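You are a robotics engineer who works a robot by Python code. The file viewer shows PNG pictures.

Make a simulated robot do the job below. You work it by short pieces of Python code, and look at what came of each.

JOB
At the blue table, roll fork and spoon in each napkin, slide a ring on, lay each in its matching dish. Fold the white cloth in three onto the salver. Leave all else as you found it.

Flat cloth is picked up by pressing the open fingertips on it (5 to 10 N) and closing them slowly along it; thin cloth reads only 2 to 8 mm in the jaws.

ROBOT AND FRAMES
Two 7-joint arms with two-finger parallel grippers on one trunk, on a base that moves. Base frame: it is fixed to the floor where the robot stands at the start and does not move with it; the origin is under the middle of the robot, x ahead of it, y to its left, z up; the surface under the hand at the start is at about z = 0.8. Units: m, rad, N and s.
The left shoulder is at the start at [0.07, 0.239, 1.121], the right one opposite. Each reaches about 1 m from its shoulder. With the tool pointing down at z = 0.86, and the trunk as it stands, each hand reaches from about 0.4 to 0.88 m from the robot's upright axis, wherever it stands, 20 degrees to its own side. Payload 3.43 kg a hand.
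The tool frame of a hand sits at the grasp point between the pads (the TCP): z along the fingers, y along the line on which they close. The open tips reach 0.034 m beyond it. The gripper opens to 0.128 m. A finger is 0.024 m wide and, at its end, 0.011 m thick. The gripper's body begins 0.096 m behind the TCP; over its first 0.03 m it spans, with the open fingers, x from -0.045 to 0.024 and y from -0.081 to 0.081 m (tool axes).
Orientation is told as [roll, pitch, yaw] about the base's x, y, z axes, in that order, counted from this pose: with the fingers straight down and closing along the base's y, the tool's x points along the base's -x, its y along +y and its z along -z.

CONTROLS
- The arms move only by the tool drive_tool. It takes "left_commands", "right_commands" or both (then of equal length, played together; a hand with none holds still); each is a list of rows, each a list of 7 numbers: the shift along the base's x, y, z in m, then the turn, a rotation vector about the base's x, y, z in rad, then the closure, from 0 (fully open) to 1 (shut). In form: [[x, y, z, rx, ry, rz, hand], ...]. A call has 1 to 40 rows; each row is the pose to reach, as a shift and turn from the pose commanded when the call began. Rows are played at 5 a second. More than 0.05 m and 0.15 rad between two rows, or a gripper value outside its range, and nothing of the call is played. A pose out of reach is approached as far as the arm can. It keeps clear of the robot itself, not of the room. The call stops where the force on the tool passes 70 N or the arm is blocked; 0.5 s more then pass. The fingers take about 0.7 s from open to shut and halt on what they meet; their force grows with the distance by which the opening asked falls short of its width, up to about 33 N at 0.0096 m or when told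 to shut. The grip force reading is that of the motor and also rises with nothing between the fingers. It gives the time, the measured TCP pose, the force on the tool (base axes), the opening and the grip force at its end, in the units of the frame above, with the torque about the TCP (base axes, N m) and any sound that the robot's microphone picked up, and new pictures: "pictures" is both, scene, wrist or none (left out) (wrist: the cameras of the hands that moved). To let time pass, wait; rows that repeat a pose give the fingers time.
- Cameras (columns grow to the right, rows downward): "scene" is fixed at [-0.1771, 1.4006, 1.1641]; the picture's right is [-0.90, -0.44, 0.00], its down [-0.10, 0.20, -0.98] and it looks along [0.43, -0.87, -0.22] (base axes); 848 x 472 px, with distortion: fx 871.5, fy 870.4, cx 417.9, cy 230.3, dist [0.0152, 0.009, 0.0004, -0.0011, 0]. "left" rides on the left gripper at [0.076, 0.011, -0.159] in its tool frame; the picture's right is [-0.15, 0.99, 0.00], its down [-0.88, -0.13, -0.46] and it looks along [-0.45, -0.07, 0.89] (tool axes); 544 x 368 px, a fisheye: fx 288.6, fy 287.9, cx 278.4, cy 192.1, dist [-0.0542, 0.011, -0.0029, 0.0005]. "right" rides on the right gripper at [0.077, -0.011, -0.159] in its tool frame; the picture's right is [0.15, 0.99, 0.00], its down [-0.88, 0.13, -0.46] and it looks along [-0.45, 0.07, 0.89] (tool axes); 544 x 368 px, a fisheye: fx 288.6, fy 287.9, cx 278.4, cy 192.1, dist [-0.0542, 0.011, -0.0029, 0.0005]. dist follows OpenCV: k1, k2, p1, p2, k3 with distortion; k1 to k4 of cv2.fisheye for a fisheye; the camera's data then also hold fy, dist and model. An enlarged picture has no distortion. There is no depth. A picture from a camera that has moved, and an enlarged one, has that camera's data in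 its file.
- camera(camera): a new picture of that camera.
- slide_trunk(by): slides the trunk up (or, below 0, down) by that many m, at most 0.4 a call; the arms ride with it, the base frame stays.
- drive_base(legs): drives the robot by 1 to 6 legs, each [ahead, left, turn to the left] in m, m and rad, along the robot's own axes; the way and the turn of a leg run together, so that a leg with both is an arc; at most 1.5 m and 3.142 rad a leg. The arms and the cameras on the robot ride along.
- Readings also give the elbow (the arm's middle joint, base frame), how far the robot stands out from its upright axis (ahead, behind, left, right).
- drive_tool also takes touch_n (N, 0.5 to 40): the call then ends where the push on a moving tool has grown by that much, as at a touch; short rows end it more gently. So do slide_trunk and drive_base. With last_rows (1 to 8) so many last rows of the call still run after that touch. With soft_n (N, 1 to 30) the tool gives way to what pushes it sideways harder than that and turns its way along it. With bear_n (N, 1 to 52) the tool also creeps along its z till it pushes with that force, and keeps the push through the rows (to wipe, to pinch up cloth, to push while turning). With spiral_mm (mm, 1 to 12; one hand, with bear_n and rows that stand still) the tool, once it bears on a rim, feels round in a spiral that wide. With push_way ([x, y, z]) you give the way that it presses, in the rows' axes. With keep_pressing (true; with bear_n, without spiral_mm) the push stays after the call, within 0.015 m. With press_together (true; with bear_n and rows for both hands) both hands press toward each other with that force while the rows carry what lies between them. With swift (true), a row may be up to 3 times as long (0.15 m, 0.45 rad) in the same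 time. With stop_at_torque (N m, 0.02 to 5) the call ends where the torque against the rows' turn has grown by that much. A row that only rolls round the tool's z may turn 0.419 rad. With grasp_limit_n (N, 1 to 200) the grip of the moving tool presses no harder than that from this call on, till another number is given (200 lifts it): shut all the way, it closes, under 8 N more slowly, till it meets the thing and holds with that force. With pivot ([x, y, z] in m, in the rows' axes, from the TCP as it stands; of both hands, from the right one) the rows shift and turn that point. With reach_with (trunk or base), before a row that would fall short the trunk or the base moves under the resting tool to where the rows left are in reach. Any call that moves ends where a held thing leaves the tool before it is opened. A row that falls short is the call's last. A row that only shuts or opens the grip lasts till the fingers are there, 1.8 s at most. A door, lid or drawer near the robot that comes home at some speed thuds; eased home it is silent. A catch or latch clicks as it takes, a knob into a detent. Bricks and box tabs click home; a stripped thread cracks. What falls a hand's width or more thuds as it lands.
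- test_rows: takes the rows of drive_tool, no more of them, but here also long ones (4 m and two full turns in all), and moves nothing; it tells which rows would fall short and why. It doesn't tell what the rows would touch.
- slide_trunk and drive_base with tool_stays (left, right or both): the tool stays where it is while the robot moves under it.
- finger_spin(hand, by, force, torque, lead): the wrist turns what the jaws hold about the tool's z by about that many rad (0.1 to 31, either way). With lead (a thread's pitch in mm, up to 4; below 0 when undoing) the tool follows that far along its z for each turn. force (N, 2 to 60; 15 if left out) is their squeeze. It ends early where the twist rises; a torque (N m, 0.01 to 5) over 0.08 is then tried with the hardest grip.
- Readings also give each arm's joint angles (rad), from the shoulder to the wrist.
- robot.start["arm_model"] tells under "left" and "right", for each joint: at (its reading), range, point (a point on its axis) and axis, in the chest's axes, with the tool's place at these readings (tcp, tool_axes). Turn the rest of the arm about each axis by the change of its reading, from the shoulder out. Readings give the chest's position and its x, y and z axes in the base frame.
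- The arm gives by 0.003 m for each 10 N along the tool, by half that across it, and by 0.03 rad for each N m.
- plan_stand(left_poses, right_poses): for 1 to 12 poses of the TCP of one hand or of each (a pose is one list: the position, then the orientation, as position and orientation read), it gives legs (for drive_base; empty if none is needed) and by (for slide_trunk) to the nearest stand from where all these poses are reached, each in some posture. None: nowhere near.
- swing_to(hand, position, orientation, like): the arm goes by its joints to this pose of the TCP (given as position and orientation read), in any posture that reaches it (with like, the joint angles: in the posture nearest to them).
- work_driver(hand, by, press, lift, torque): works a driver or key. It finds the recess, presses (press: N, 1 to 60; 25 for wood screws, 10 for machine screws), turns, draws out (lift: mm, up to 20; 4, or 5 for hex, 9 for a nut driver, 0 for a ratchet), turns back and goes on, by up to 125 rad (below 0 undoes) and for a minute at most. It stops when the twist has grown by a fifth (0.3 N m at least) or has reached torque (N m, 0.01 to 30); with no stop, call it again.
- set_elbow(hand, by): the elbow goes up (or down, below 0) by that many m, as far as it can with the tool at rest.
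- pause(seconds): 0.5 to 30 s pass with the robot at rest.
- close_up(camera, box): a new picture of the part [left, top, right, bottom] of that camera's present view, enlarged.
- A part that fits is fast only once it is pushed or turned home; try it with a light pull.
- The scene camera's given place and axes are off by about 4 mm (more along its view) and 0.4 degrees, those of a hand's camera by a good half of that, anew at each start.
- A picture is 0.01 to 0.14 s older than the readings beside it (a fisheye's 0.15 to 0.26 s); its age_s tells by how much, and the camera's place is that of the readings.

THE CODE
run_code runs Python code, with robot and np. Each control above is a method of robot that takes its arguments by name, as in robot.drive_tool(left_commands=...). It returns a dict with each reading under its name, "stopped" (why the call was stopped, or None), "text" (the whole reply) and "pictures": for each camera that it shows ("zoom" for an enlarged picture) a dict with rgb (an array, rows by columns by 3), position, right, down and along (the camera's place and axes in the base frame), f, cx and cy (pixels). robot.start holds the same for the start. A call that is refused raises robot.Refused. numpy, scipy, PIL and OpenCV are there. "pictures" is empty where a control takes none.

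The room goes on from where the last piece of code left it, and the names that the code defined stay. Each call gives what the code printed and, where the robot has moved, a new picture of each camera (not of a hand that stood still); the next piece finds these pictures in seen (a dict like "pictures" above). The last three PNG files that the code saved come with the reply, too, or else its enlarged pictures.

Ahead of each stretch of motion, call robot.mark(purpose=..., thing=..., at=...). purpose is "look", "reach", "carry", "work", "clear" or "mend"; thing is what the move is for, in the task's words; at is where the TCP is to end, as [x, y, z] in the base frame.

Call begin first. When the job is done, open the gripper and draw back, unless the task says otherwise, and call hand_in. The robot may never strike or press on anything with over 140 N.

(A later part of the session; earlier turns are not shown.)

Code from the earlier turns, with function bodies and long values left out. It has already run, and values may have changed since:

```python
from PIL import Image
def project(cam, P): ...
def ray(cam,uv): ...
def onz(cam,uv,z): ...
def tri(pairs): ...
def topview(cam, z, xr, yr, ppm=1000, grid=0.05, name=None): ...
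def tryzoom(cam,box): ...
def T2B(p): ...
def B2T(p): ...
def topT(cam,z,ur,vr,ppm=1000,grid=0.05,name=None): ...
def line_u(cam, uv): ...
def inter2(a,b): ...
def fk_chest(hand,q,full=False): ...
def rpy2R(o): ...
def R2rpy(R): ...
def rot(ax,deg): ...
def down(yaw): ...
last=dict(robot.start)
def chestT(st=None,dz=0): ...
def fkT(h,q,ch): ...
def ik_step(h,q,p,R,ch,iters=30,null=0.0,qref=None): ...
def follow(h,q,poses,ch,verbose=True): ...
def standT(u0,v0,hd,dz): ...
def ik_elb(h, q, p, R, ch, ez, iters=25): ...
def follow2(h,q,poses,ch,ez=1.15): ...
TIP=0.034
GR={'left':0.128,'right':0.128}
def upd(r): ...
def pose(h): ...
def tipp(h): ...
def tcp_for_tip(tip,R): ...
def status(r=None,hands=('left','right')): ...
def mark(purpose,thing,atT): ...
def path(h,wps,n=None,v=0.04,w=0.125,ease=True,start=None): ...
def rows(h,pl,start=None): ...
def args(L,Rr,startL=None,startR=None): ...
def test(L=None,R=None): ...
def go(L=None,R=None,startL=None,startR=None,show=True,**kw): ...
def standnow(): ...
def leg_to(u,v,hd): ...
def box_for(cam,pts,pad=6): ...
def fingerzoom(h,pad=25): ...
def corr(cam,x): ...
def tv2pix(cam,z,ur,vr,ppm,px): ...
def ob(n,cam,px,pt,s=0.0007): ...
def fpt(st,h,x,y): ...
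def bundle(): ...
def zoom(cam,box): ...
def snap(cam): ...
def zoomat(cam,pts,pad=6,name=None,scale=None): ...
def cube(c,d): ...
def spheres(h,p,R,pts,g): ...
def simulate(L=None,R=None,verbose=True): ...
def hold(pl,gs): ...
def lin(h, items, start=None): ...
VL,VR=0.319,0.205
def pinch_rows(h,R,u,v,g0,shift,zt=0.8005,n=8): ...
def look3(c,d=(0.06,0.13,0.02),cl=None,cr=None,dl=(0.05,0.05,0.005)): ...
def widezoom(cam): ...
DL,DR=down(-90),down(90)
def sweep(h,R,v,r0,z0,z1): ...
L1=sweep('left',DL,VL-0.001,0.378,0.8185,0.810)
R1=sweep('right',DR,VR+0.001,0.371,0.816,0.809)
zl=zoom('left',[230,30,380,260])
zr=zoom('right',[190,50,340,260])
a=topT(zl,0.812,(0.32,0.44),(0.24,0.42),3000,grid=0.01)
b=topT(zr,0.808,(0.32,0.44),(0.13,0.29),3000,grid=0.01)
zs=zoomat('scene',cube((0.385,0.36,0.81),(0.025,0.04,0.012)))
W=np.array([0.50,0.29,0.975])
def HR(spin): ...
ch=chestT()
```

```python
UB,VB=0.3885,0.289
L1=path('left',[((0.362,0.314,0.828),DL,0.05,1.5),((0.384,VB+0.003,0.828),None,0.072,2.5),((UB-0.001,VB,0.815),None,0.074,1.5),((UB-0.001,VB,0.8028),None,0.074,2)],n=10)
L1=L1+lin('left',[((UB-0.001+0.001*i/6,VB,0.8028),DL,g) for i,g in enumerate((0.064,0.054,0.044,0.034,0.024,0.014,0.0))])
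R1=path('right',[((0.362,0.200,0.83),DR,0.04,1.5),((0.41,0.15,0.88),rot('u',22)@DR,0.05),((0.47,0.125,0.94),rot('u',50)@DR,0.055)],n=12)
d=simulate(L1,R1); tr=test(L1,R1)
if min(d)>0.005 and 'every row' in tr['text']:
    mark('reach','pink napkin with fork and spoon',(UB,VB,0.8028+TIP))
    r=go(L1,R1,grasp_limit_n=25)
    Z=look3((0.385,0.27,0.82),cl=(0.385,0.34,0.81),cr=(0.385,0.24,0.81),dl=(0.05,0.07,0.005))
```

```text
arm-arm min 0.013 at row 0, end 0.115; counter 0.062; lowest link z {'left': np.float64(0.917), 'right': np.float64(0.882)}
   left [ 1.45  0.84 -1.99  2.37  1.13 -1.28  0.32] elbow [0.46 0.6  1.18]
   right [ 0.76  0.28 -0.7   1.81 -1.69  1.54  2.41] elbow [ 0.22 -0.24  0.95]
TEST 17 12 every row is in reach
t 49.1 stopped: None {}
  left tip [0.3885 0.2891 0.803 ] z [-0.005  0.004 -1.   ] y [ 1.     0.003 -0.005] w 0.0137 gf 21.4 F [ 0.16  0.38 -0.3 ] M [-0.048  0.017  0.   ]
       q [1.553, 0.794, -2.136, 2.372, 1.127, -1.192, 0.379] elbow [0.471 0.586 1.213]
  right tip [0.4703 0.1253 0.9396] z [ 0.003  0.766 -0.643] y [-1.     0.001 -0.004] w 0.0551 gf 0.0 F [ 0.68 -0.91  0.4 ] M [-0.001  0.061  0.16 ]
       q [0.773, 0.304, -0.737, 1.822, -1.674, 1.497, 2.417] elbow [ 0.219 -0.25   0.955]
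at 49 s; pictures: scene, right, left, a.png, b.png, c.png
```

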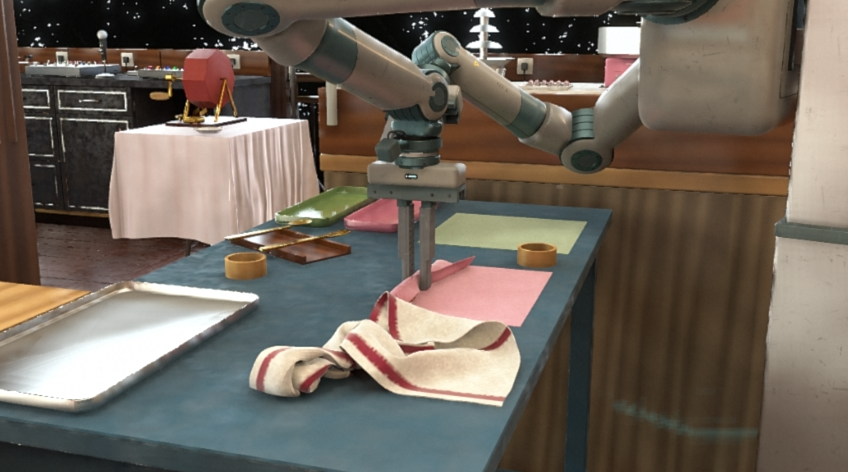

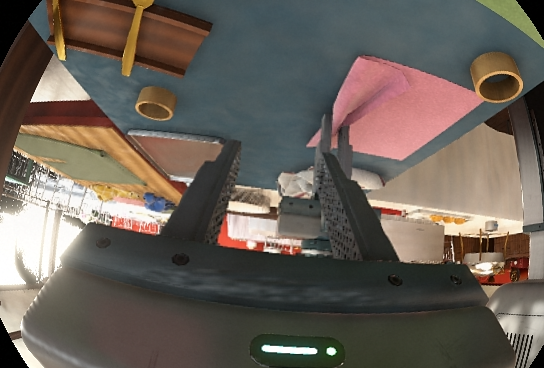

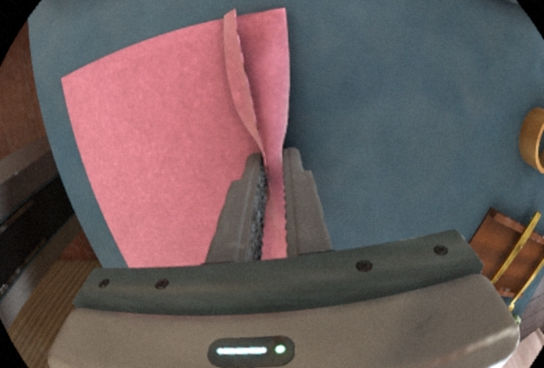

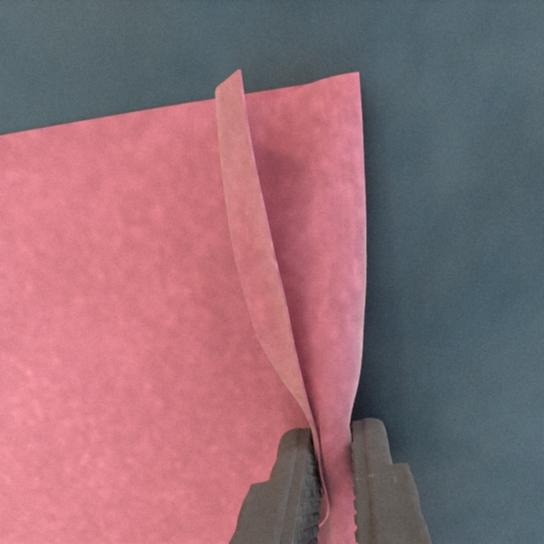

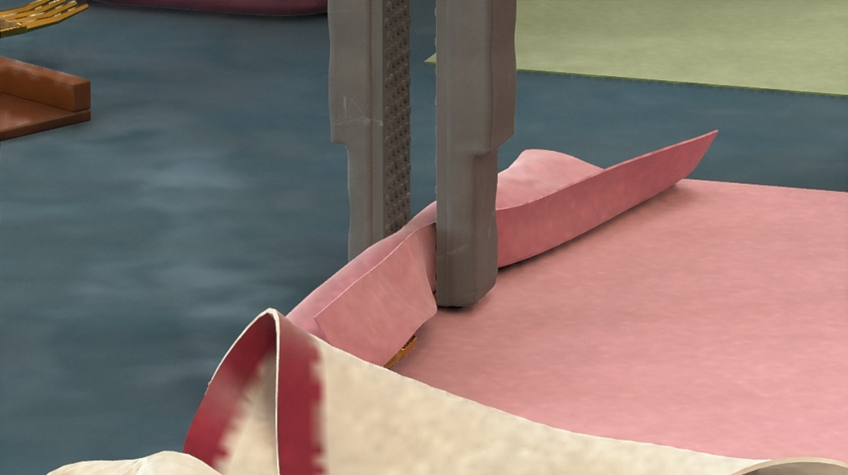

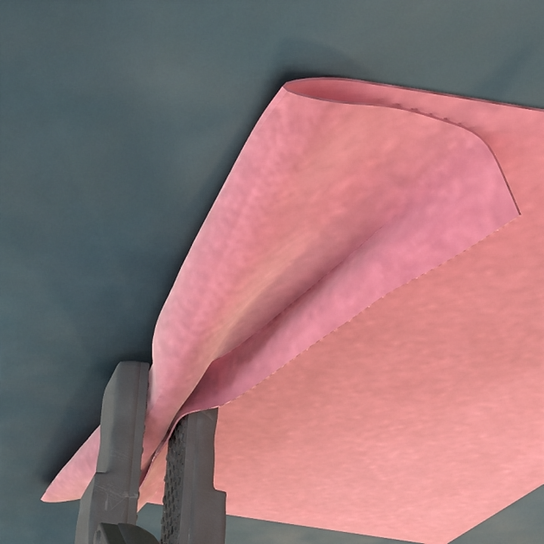

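```python
ch=chestT()
def scan_elbow(h,q,p,R,zs):
    for ez in zs:
        for _ in range(3): q,ep,er,pts=ik_elb(h,q,p,R,ch,ez,25)
        print('%.2f'%ez,np.round(q,2),'err %.3f'%(ep+0.3*er),'elbow',np.round(pts[3],3))
print('now'); scan_elbow('right',last['right_joint angles'],*pose('right'),(0.95,1.0,1.05,1.1,1.15))
for tipv in (0.255,0.32):
    print('in',tipv); scan_elbow('right',[0.68,0.17,-0.87,1.52,-1.13,1.,1.9],tcp_for_tip((0.50,tipv,1.0),HR(0)),HR(0),(0.9,0.95,1.0,1.05,1.1,1.15))
```

```text
now
0.95 [ 0.77  0.29 -0.73  1.81 -1.68  1.51  2.41] err 0.000 elbow [ 0.221 -0.246  0.953]
1.00 [ 0.89  0.4  -0.94  1.81 -1.57  1.31  2.42] err 0.000 elbow [ 0.23  -0.29   0.997]
1.05 [ 1.05  0.48 -1.17  1.81 -1.44  1.11  2.41] err 0.000 elbow [ 0.242 -0.324  1.05 ]
1.10 [ 1.2   0.52 -1.39  1.81 -1.32  0.94  2.37] err 0.000 elbow [ 0.253 -0.341  1.101]
1.15 [ 1.35  0.53 -1.6   1.81 -1.18  0.79  2.3 ] err 0.000 elbow [ 0.265 -0.348  1.15 ]
in 0.255
0.90 [ 0.65  0.12 -0.76  1.55 -1.24  1.07  1.98] err 0.000 elbow [ 0.212 -0.167  0.908]
0.95 [ 0.75  0.21 -0.96  1.55 -1.04  0.91  1.9 ] err 0.000 elbow [ 0.229 -0.208  0.939]
1.00 [ 0.91  0.29 -1.22  1.55 -0.74  0.74  1.71] err 0.000 elbow [ 0.254 -0.247  0.988]
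1.05 [ 1.06  0.32 -1.45  1.55 -0.4   0.64  1.47] err 0.000 elbow [ 0.276 -0.266  1.036]
1.10 [ 1.2   0.33 -1.67  1.55 -0.03  0.61  1.19] err 0.000 elbow [ 0.297 -0.273  1.083]
1.15 [ 1.34  0.3  -1.88  1.55  0.33  0.63  0.91] err 0.000 elbow [ 0.317 -0.268  1.129]
in 0.32
0.90 [ 0.66  0.02 -0.83  1.51 -1.3   0.99  2.  ] err 0.000 elbow [ 0.227 -0.127  0.909]
0.95 [ 0.76  0.1  -1.02  1.51 -1.11  0.83  1.92] err 0.000 elbow [ 0.247 -0.165  0.938]
1.00 [ 0.92  0.18 -1.27  1.51 -0.78  0.66  1.74] err 0.000 elbow [ 0.275 -0.202  0.986]
1.05 [ 1.07  0.2  -1.48  1.51 -0.41  0.56  1.48] err 0.000 elbow [ 0.299 -0.22   1.032]
1.10 [ 1.2   0.2  -1.68  1.51 -0.01  0.52  1.17] err 0.000 elbow [ 0.319 -0.225  1.076]
1.15 [ 1.33  0.18 -1.88  1.51  0.4   0.56  0.86] err 0.000 elbow [ 0.338 -0.22   1.123]
at 49 s; pictures: none, as the robot has not moved
```

```python
L1=path('left',[((UB+0.001,VB+0.001,0.815),DL,None),((UB+0.006,VB+0.008,0.845),DL,None)],n=6)
mark('work','pink napkin with fork and spoon',(0.50,0.35,1.01+TIP))
r=go(L1)
Z=look3((0.385,0.28,0.835),cl=(0.385,0.35,0.84),cr=(0.385,0.24,0.84),dl=(0.05,0.07,0.02))
```

```text
t 50.7 stopped: None {}
  left tip [0.3943 0.2968 0.845 ] z [ 0.002 -0.003 -1.   ] y [ 1.    -0.005  0.002] w 0.0137 gf 21.8 F [-0.17 -0.48 -1.5 ] M [ 0.106 -0.036 -0.01 ]
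       q [1.642, 0.845, -2.103, 2.423, 1.223, -1.223, 0.332] elbow [0.462 0.603 1.241]
at 51 s; pictures: scene, left, a.png, b.png, c.png
```

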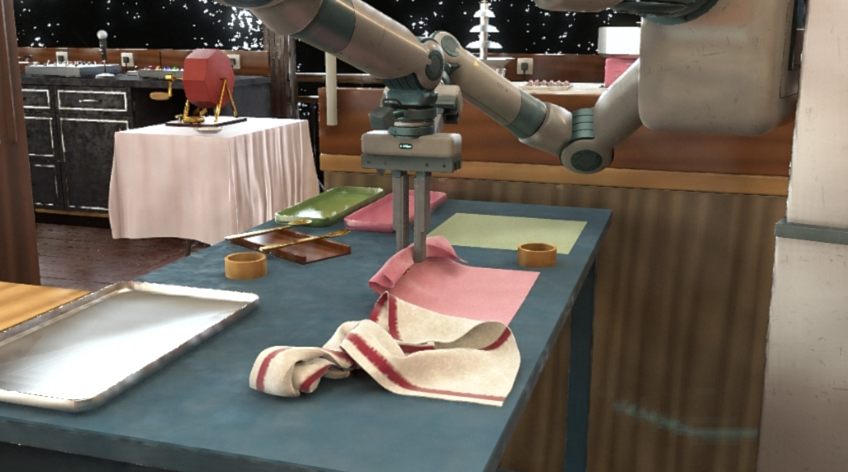

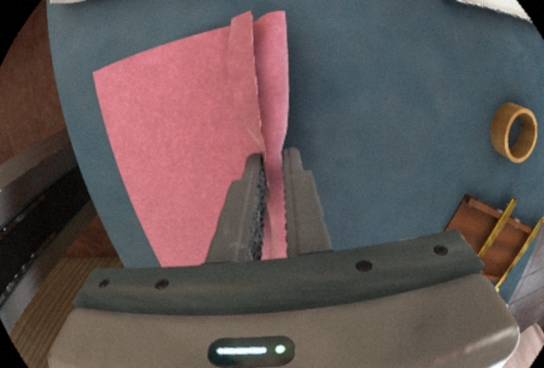

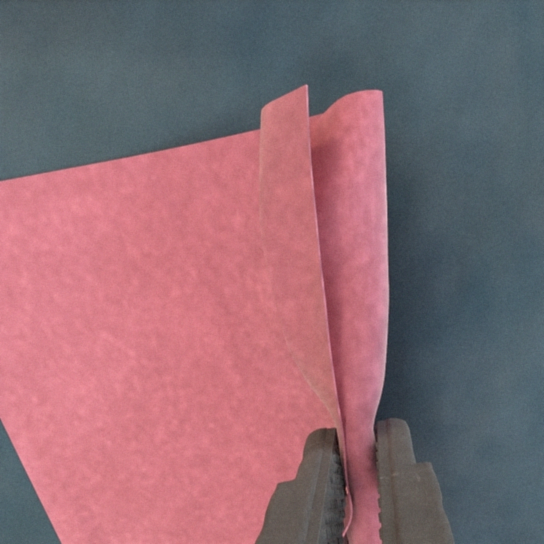

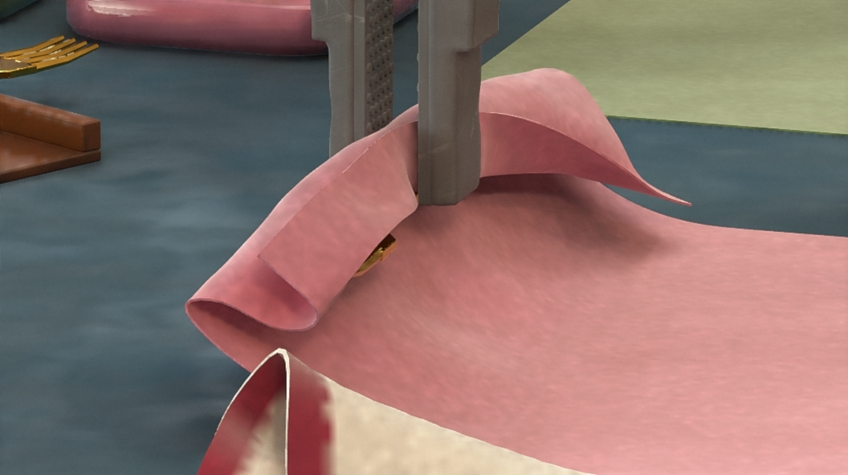

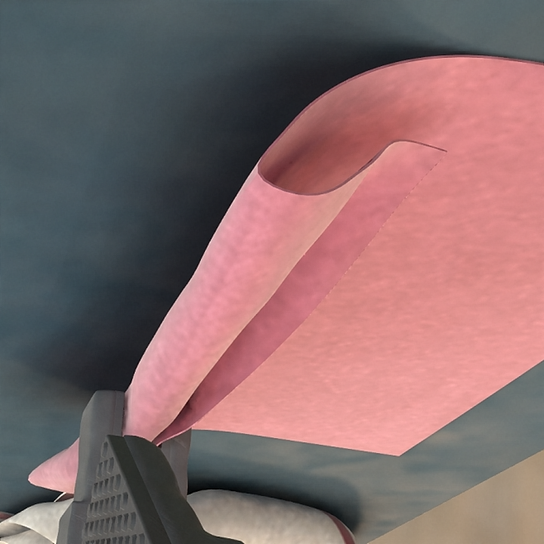

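```python
W=np.array([0.50,0.35,1.01])
L1=path('left',[((0.42,0.315,0.91),DL,None),(W,DL,None)],n=11)
R1=path('right',[((0.49,0.14,0.99),rot('u',68)@DR,0.055),((0.498,0.178,1.035),rot('u',85)@DR,0.055)],n=11)
d=simulate(L1,R1); tr=test(L1,R1)
if min(d)>0.005 and 'every row' in tr['text']:
    mark('work','pink napkin with fork and spoon',W+[0,0,TIP])
    r=go(L1,R1)
    Z=look3((0.50,0.335,0.95),d=(0.06,0.13,0.08),cl=(0.5,0.41,1.0),cr=(0.5,0.25,1.0),dl=(0.05,0.07,0.03))
```

```text
arm-arm min 0.132 at row 0, end 0.160; counter 0.054; lowest link z {'left': np.float64(0.967), 'right': np.float64(0.848)}
   left [ 1.98  1.03 -1.96  2.18  1.72 -1.43 -0.19] elbow [0.4  0.67 1.32]
   right [ 0.64  0.14 -0.53  1.64 -1.35  1.32  2.16] elbow [ 0.21 -0.18  0.91]
TEST 11 11 every row is in reach
t 53.5 stopped: None {}
  left tip [0.4999 0.3504 1.0097] z [-0.004  0.003 -1.   ] y [ 1.     0.004 -0.004] w 0.0137 gf 21.7 F [-0.35  0.35 -1.  ] M [-0.053 -0.083 -0.01 ]
       q [2.032, 1.019, -2.0, 2.19, 1.745, -1.415, -0.182] elbow [0.403 0.671 1.33 ]
  right tip [0.4987 0.1779 1.0349] z [-0.001  0.996 -0.091] y [-1.    -0.001  0.004] w 0.0551 gf 0.1 F [ 1.3 -1.5  1.4] M [-0.192 -0.002  0.33 ]
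       q [0.644, 0.147, -0.527, 1.662, -1.351, 1.316, 2.182] elbow [ 0.208 -0.184  0.908]
at 56 s; pictures: scene, right, left, a.png, b.png, c.png
```

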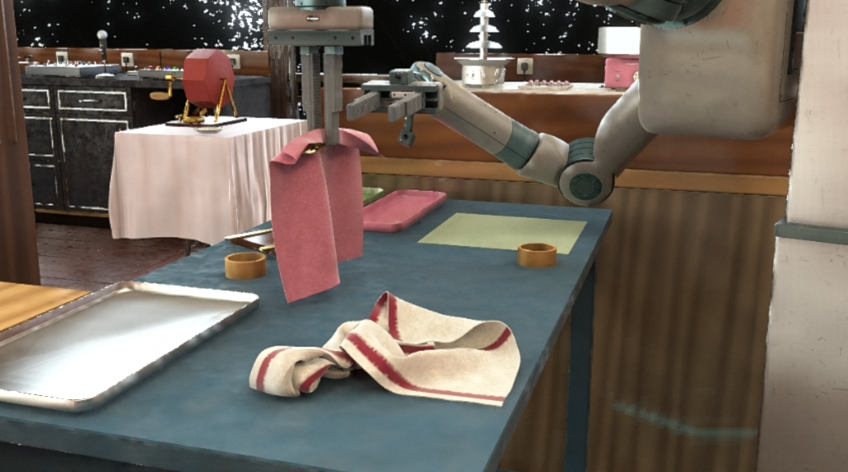

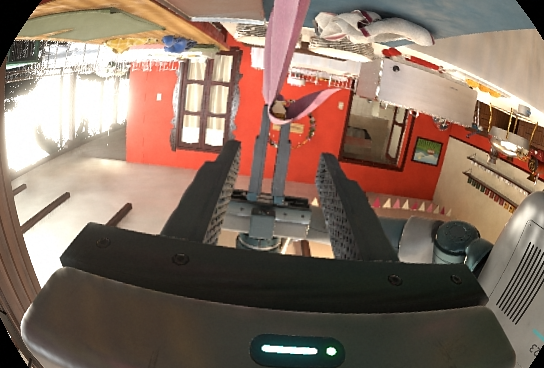

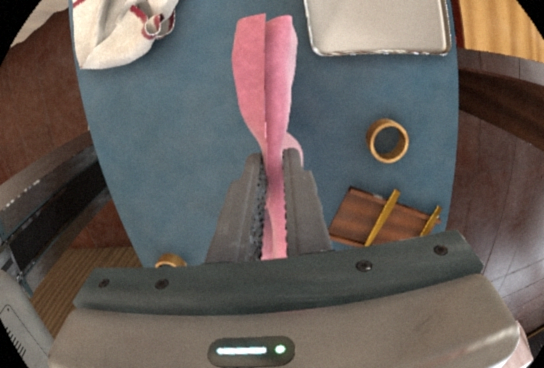

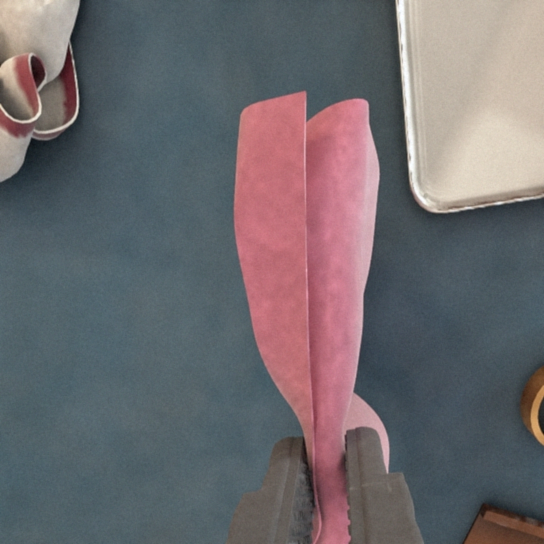

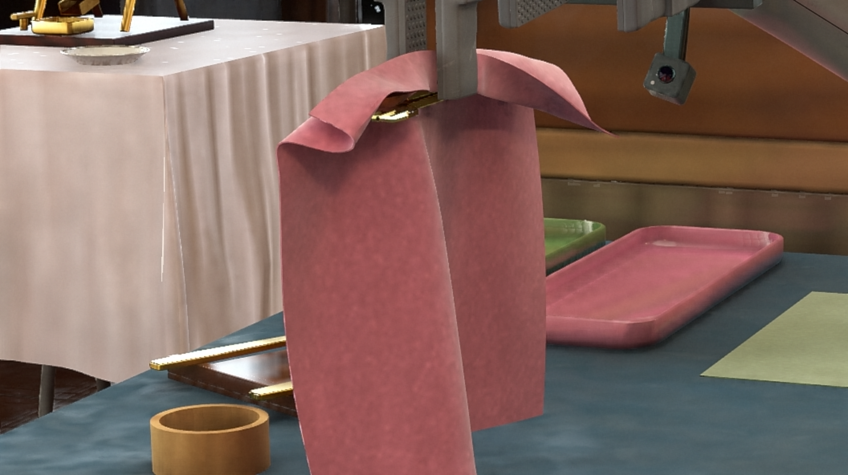

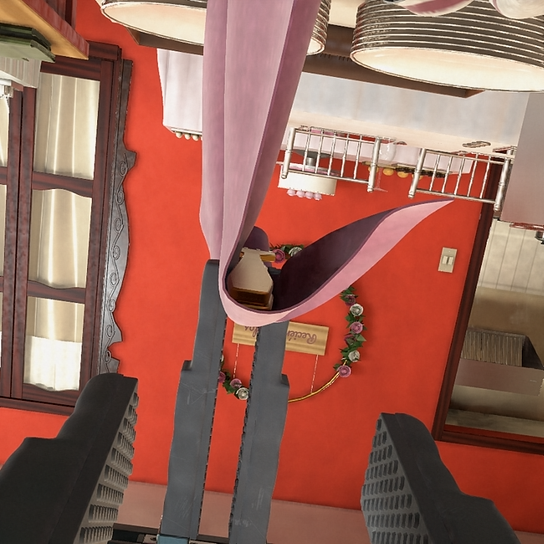

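```python
def onv(cam,uv,v):
    D_=B2T(ray(cam,uv)); p=B2T(cam['position']); t=(v-p[1])/D_[:,1]; return p+D_*t[:,None]
zr=zoomat('right',cube((0.5,0.27,1.015),(0.018,0.02,0.015)),pad=4,name='a.png',scale=1.6)
zs=zoomat('scene',cube((0.5,0.40,1.01),(0.03,0.05,0.02)),pad=4,name='b.png')
print(onv(Z['right'],[(250,297)],0.251), onv(Z['right'],[(450,201),(280,322),(222,285)],0.21))
```

```text
[[0.5017 0.251  1.0093]] [[0.4567 0.21   0.9747]
 [0.4943 0.21   1.0099]
 [0.5106 0.21   1.0027]]
at 56 s; pictures: a.png, b.png
```

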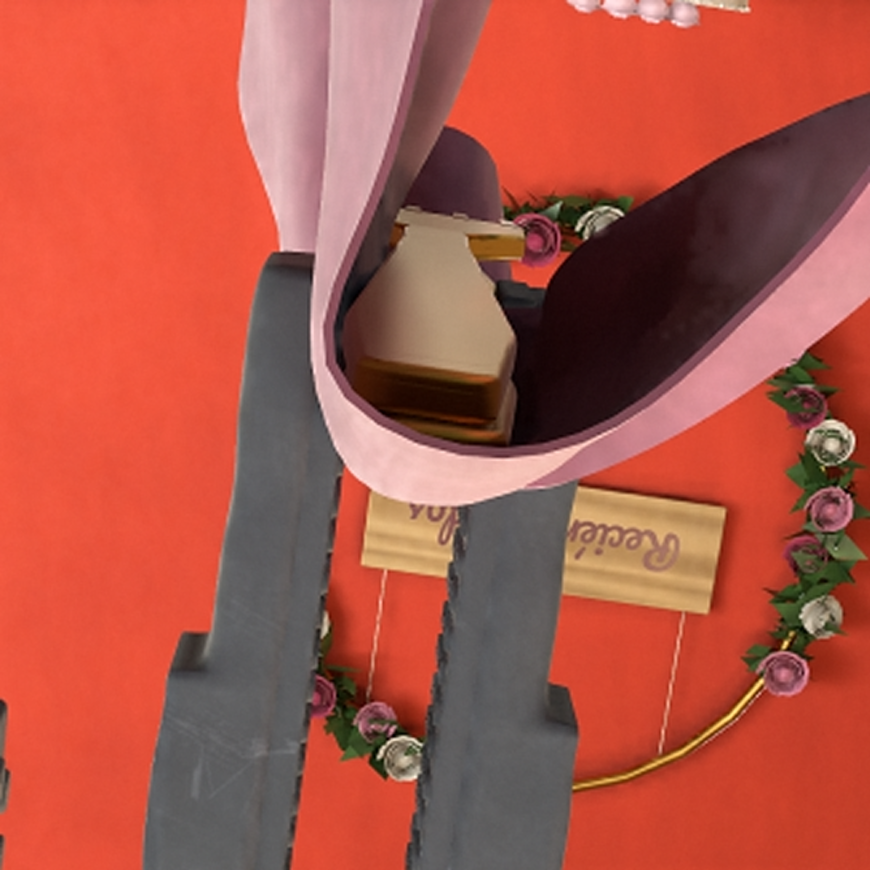

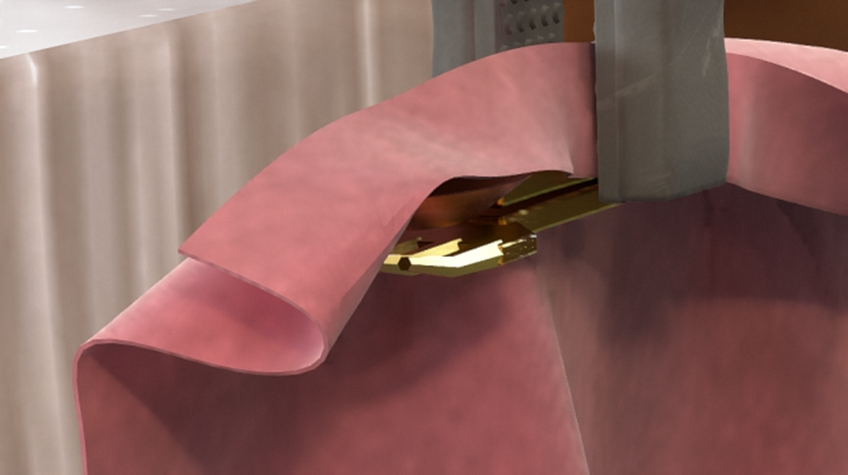

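```python
AX=np.array([0.501,0.318,1.0125])    # right fingertips on the winding axis
R1=path('right',[((0.4995,0.24,1.043),rot('u',88)@DR,0.045),((0.500,0.305,1.041),HR(0),0.038),((0.5005,0.317,1.028),HR(0),0.036,1.5),(AX,HR(0),0.036,1.5)],v=0.03)
R1=hold(R1,(0.028,0.020,0.0))
d=simulate(None,R1); tr=test(None,R1)
if min(d)>-0.005 and 'every row' in tr['text']:
    mark('reach','pink napkin with fork and spoon',AX-[0,TIP,0])
    r=go(None,R1,grasp_limit_n=25)
    status(hands=['left'])
    Z=look3((0.50,0.335,0.99),d=(0.06,0.13,0.045),cl=(0.5,0.37,1.0),cr=(0.5,0.28,1.0),dl=(0.05,0.07,0.03))
```

```text
arm-arm min 0.019 at row 11, end 0.019; counter 0.127; lowest link z {'left': np.float64(1.123), 'right': np.float64(0.831)}
   left [ 1.97  1.03 -1.94  2.18  1.73 -1.45 -0.19] elbow [0.4  0.67 1.32]
   right [ 0.61 -0.05 -0.7   1.53 -1.43  1.11  2.07] elbow [ 0.22 -0.1   0.89]
TEST 0 12 every row is in reach
t 59.9 stopped: None {}
  right tip [0.5    0.3179 1.0127] z [ 0.     1.    -0.001] y [-1.     0.    -0.001] w 0.0178 gf 23.3 F [ 0.94 -1.86  2.  ] M [-0.356 -0.019  0.36 ]
       q [0.571, -0.075, -0.641, 1.557, -1.482, 1.166, 2.087] elbow [ 0.21  -0.082  0.889]
t 59.9 stopped: None {}
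  left tip [0.5002 0.3504 1.01  ] z [-0.     0.004 -1.   ] y [ 1.     0.003 -0.   ] w 0.0133 gf 20.9 F [ 0.38  0.55 -0.7 ] M [-0.057 -0.042 -0.03 ]
       q [2.03, 1.018, -2.0, 2.192, 1.74, -1.414, -0.18] elbow [0.403 0.671 1.331]
at 61 s; pictures: scene, right, a.png, b.png, c.png
```

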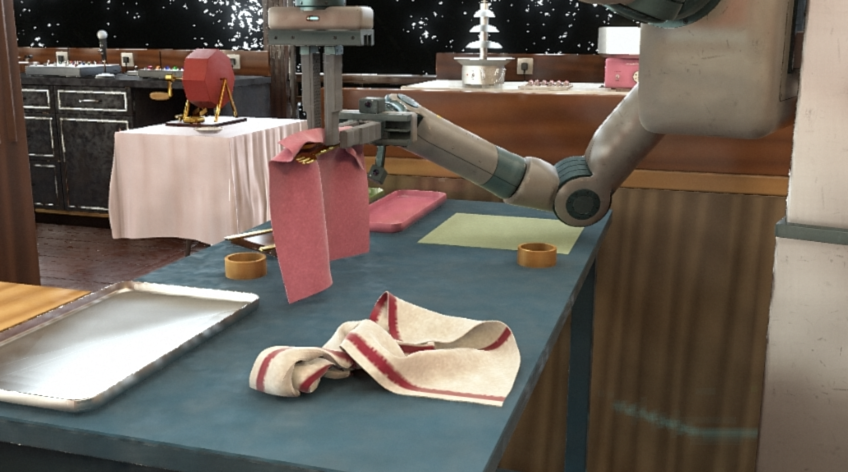

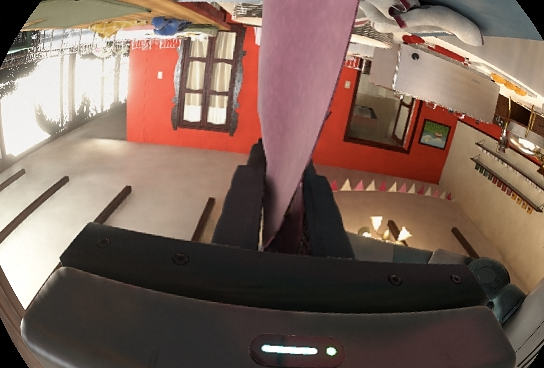

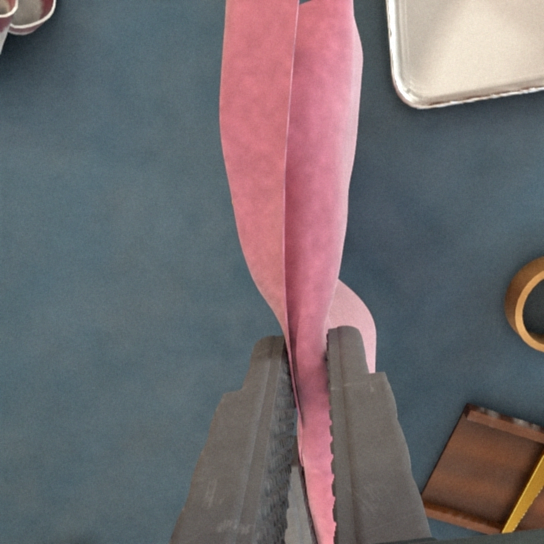

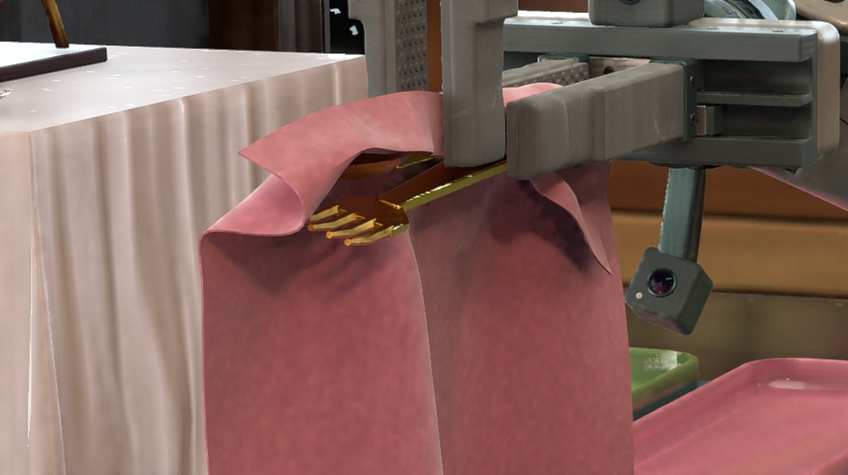

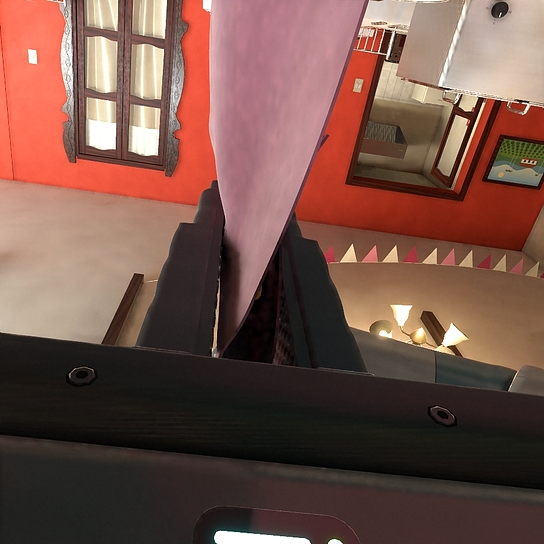

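```python
def spinrows(h,deg,g=None,step=15.0,pre=0):
    p,R=pose(h); n=int(np.ceil(abs(deg)/step))+1
    sp=np.minimum(1,np.minimum(np.arange(1,n+1),np.arange(n,0,-1))/2.0); s=np.cumsum(sp)/sp.sum()
    g=GR[h] if g is None else g
    return [(p,R,g)]*pre+[(p,rot(R[:,2],-deg*x)@R,g) for x in s]
VH=0.362
L1=lin('left',[((0.5005,0.3504,1.01),DL,0.024),((0.5005,0.351,1.01),None,0.040),((0.5005,0.356,1.006),None,0.050),((0.5005,VH,1.001),None,0.052),((0.5005,VH,0.999),None,0.052)])
R1=spinrows('right',90,pre=2)
tr=test(L1,R1)
if 'every row' in tr['text']:
    mark('work','pink napkin',AX-[0,TIP,0])
    r=go(L1,R1)
    Z=look3((0.50,0.335,0.99),d=(0.06,0.13,0.045),cl=(0.5,0.39,1.01),cr=(0.5,0.33,1.0),dl=(0.05,0.08,0.03))
```

```text
TEST 5 9 every row is in reach
t 63.8 stopped: None {}
  left tip [0.5011 0.3618 0.9985] z [-0.002 -0.007 -1.   ] y [ 1.     0.003 -0.002] w 0.0503 gf 0.0 F [0.17 0.48 0.7 ] M [-0.079  0.012  0.01 ]
       q [2.012, 1.054, -2.007, 2.197, 1.716, -1.403, -0.206] elbow [0.396 0.682 1.321]
  right tip [0.4999 0.3182 1.0123] z [-0.001  1.    -0.005] y [ 0.005 -0.005 -1.   ] w 0.017 gf 20.6 F [ 0.98 -1.56  2.  ] M [-0.355 -0.009  0.3  ]
       q [0.553, -0.103, -0.599, 1.557, -1.522, 1.213, 0.52] elbow [ 0.207 -0.07   0.885]
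at 67 s; pictures: scene, right, left, a.png, b.png, c.png
```

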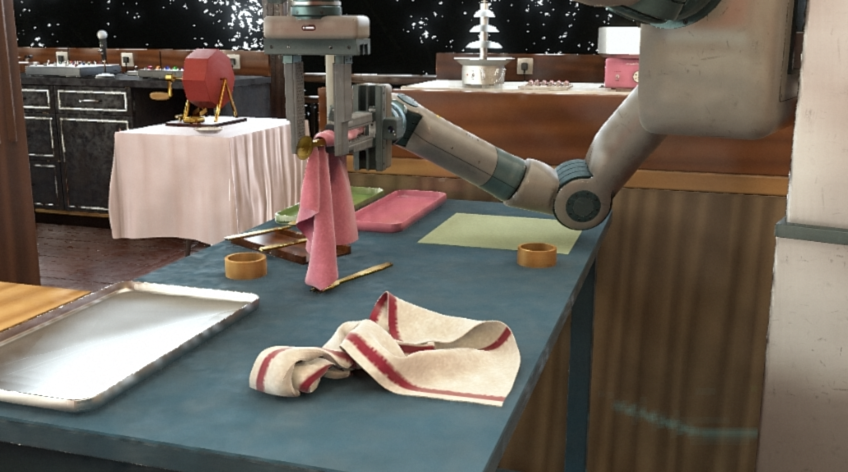

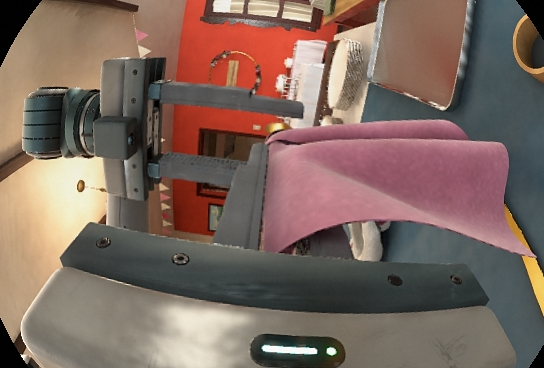

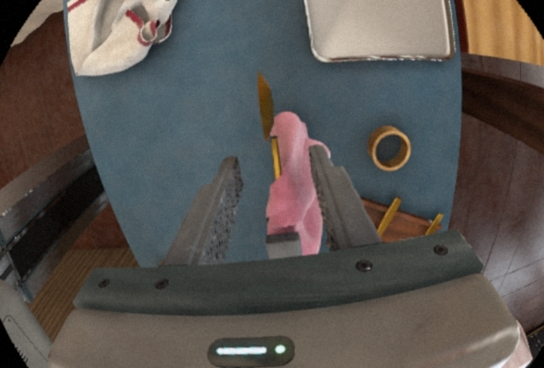

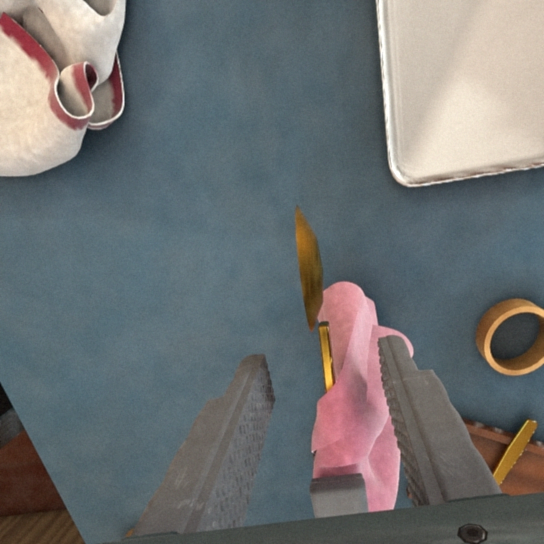

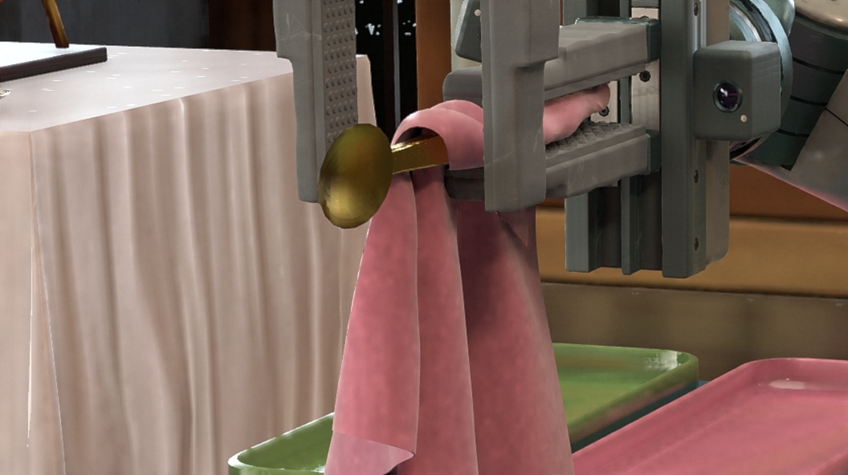

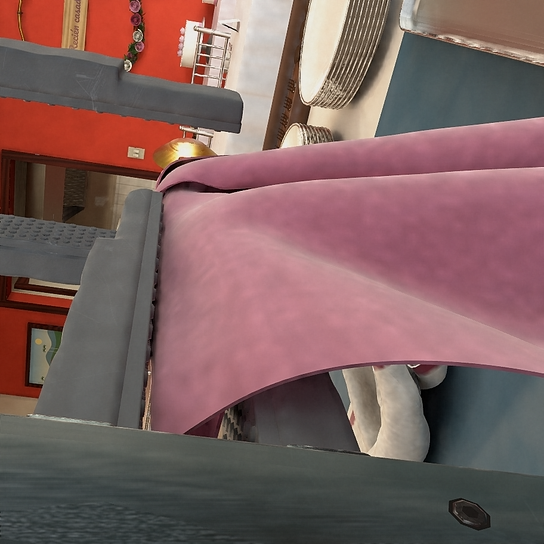

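```python
print(r['text'][:200]); print([k for k in r.keys()])
zs=zoomat('scene',cube((0.47,0.30,0.81),(0.08,0.12,0.01)),pad=10,name='a.png')
zs2=zoomat('scene',cube((0.50,0.32,0.92),(0.06,0.13,0.12)),pad=4,name='b.png')
zr=zoom('right',[400,90,544,368]); Image.fromarray(zr['rgb']).save('c.png')
```

```text
t: 63.8
left_position: [0.4434, 0.4309, 1.0325]
left_orientation: [-0.002, -0.007, -1.422]
left_ft_force: [0.1, 0.5, 0.7]
left_wrist_torque: [-0.08, 0.0, 0.01]
left_gripper_width: 0.0503
left_grip_for
['stopped', 'text', 't', 'left_position', 'left_orientation', 'left_ft_force', 'left_wrist_torque', 'left_gripper_width', 'left_grip_force', 'left_joint angles', 'left_elbow', 'right_position', 'right_orientation', 'right_ft_force', 'right_wrist_torque', 'right_gripper_width', 'right_grip_force', 'right_joint angles', 'right_elbow', "left joints allow a turn about the tool's z of", "right joints allow a turn about the tool's z of", 'trunk travel left (down, up)', 'robot x, y, heading', 'stands out', 'chest position', 'chest axes', 'pictures']
at 67 s; pictures: a.png, b.png, c.png
```

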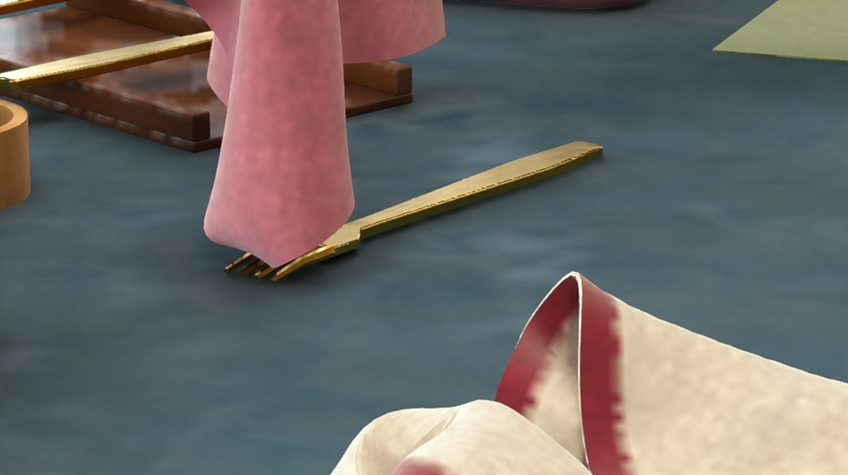

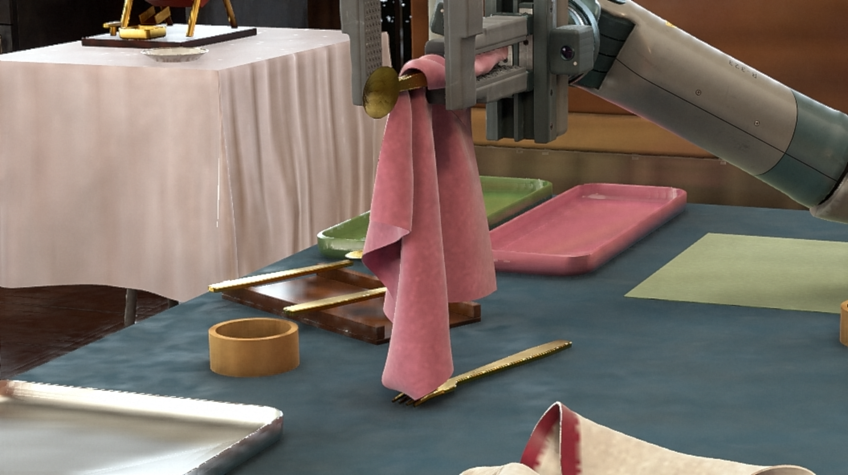

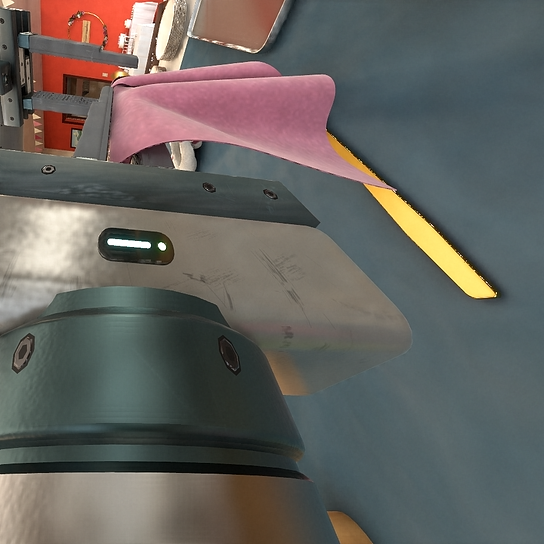

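```python
print(B2T(onz(zs,[(595,147),(355,228)],0.8055)), B2T(onz(zr,[(483,296)],0.805)))
L1=path('left',[((0.5005,0.368,1.03),DL,0.034)],n=5)
R1=spinrows('right',-90)
mark('mend','spoon',(0.50,0.368,1.01+TIP))
r=go(L1,R1)
zl=zoomat('left',cube((0.5,0.39,1.01),(0.035,0.05,0.01)),name='a.png',scale=1.5)
zs=zoomat('scene',cube((0.50,0.36,1.0),(0.04,0.08,0.03)),pad=4,name='b.png')
```

```text
[[0.4637 0.1841 0.8055]
 [0.5034 0.3005 0.8055]] [[0.4684 0.1782 0.805 ]]
t 68.6 stopped: None {}
  left tip [0.4997 0.3673 1.0301] z [ 0.     0.004 -1.   ] y [ 1.    -0.004  0.   ] w 0.0337 gf 0.0 F [-0.31 -0.06 -0.9 ] M [ 0.029 -0.075 -0.01 ]
       q [2.061, 1.063, -1.974, 2.19, 1.773, -1.468, -0.227] elbow [0.389 0.685 1.332]
  right tip [0.5009 0.3179 1.0122] z [ 0.003  1.    -0.005] y [-1.     0.003 -0.005] w 0.0166 gf 20.0 F [ 0.97 -1.66  1.7 ] M [-0.296 -0.017  0.27 ]
       q [0.571, -0.077, -0.637, 1.555, -1.489, 1.169, 2.087] elbow [ 0.21  -0.081  0.889]
at 69 s; pictures: scene, right, left, a.png, b.png
```

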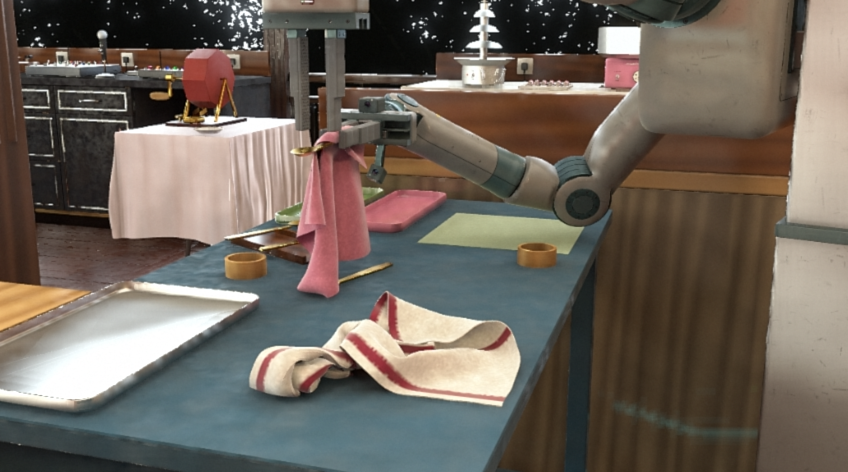

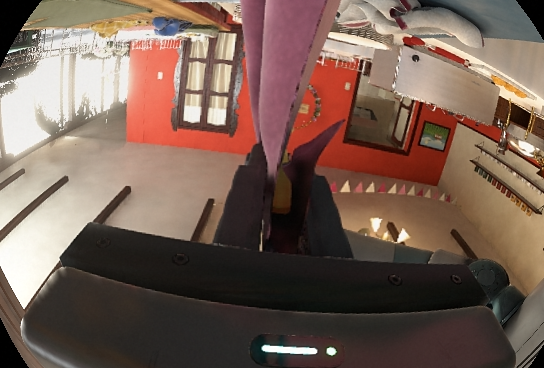

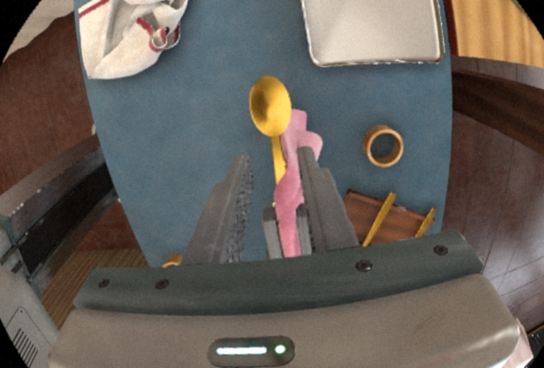

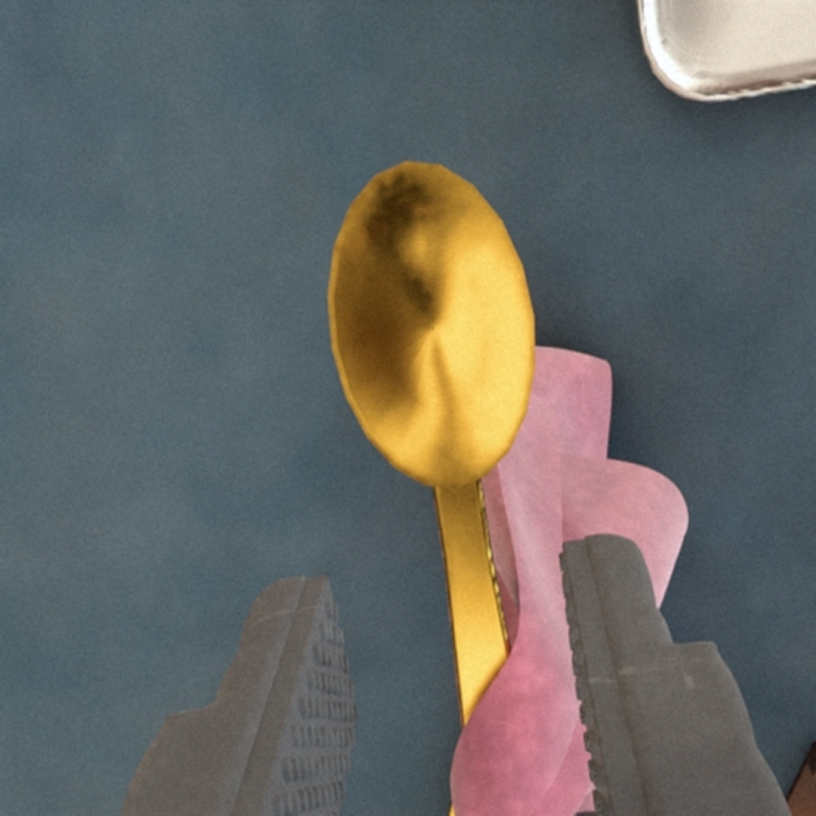

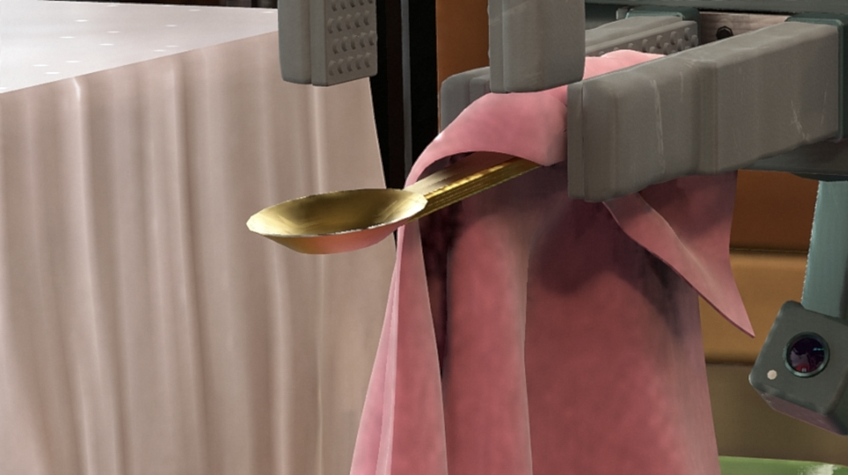

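```python
p,e=tri([(zl,np.array((457,484))/1.5),(zs,(413,190))]); nk=B2T(p); print('neck top',nk,e)
p,e=tri([(zl,np.array((431,322))/1.5),(zs,(337,213))]); print('bowl',B2T(p),e)
print(B2T(onz(zl,np.array([(508,655),(462,722),(436,487),(481,482),(450,640),(503,640),(519,610)])/1.5,nk[2])))
```

```text
neck top [0.5003 0.3831 1.0099] [0.002603510912806291, 0.00260351091280615]
bowl [0.5022 0.4091 1.009 ] [0.00040788664627695187, 0.00040788664627718123]
[[0.5066 0.3541 1.0099]
 [0.497  0.343  1.0099]
 [0.4993 0.3843 1.0099]
 [0.5065 0.3841 1.0099]
 [0.4974 0.3583 1.0099]
 [0.5061 0.3569 1.0099]
 [0.5095 0.3618 1.0099]]
at 69 s; pictures: none, as the robot has not moved
```

```python
def onu(cam,uv,u):
    D_=B2T(ray(cam,uv)); p=B2T(cam['position']); t=(u-p[0])/D_[:,0]; return p+D_*t[:,None]
print('tines',onv(zs,[(428,199),(420,218)],0.3835), onv(zs,[(247,224),(427,200),(330,253)],0.409))
print('right finger tip corners',onv(zs,[(568,83),(568,198)],0.318))
p,R=pose('left'); print(project(zs,[T2B(p+R@np.array([x*0.012,0.0169,TIP])) for x in (1,-1)]))
```

```text
tines [[0.4942 0.3835 1.0089]
 [0.496  0.3835 1.0051]] [[0.5209 0.409  1.0061]
 [0.4829 0.409  1.0124]
 [0.5035 0.409  1.0013]]
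right finger tip corners [[0.4916 0.318  1.0247]
 [0.492  0.318  1.001 ]]
[[329.5921  83.8531]
 [380.7817  71.5639]]
at 69 s; pictures: none, as the robot has not moved
```

```python
L1=path('left',[((0.5022,0.3705,1.018),DL,0.0145,2),((0.5022,0.3705,1.003),DL,0.0145,2.5)],n=6)
L1=hold(L1,(0.0,))
mark('mend','spoon',(0.5022,0.3705,1.003+TIP))
r=go(L1,grasp_limit_n=30)
zl=zoomat('left',cube((0.5,0.375,1.005),(0.025,0.03,0.01)),name='a.png',scale=1.5)
zs=zoomat('scene',cube((0.50,0.36,1.0),(0.04,0.08,0.03)),pad=4,name='b.png')
```

```text
t 71.5 stopped: None {}
  left tip [0.5026 0.3706 1.003 ] z [-0.     0.002 -1.   ] y [1.    0.001 0.   ] w 0.0089 gf 33.0 F [-1.34  0.5   0.5 ] M [-0.173 -0.076  0.   ]
       q [2.007, 1.073, -1.99, 2.194, 1.716, -1.431, -0.223] elbow [0.391 0.688 1.318]
at 72 s; pictures: scene, left, a.png, b.png
```

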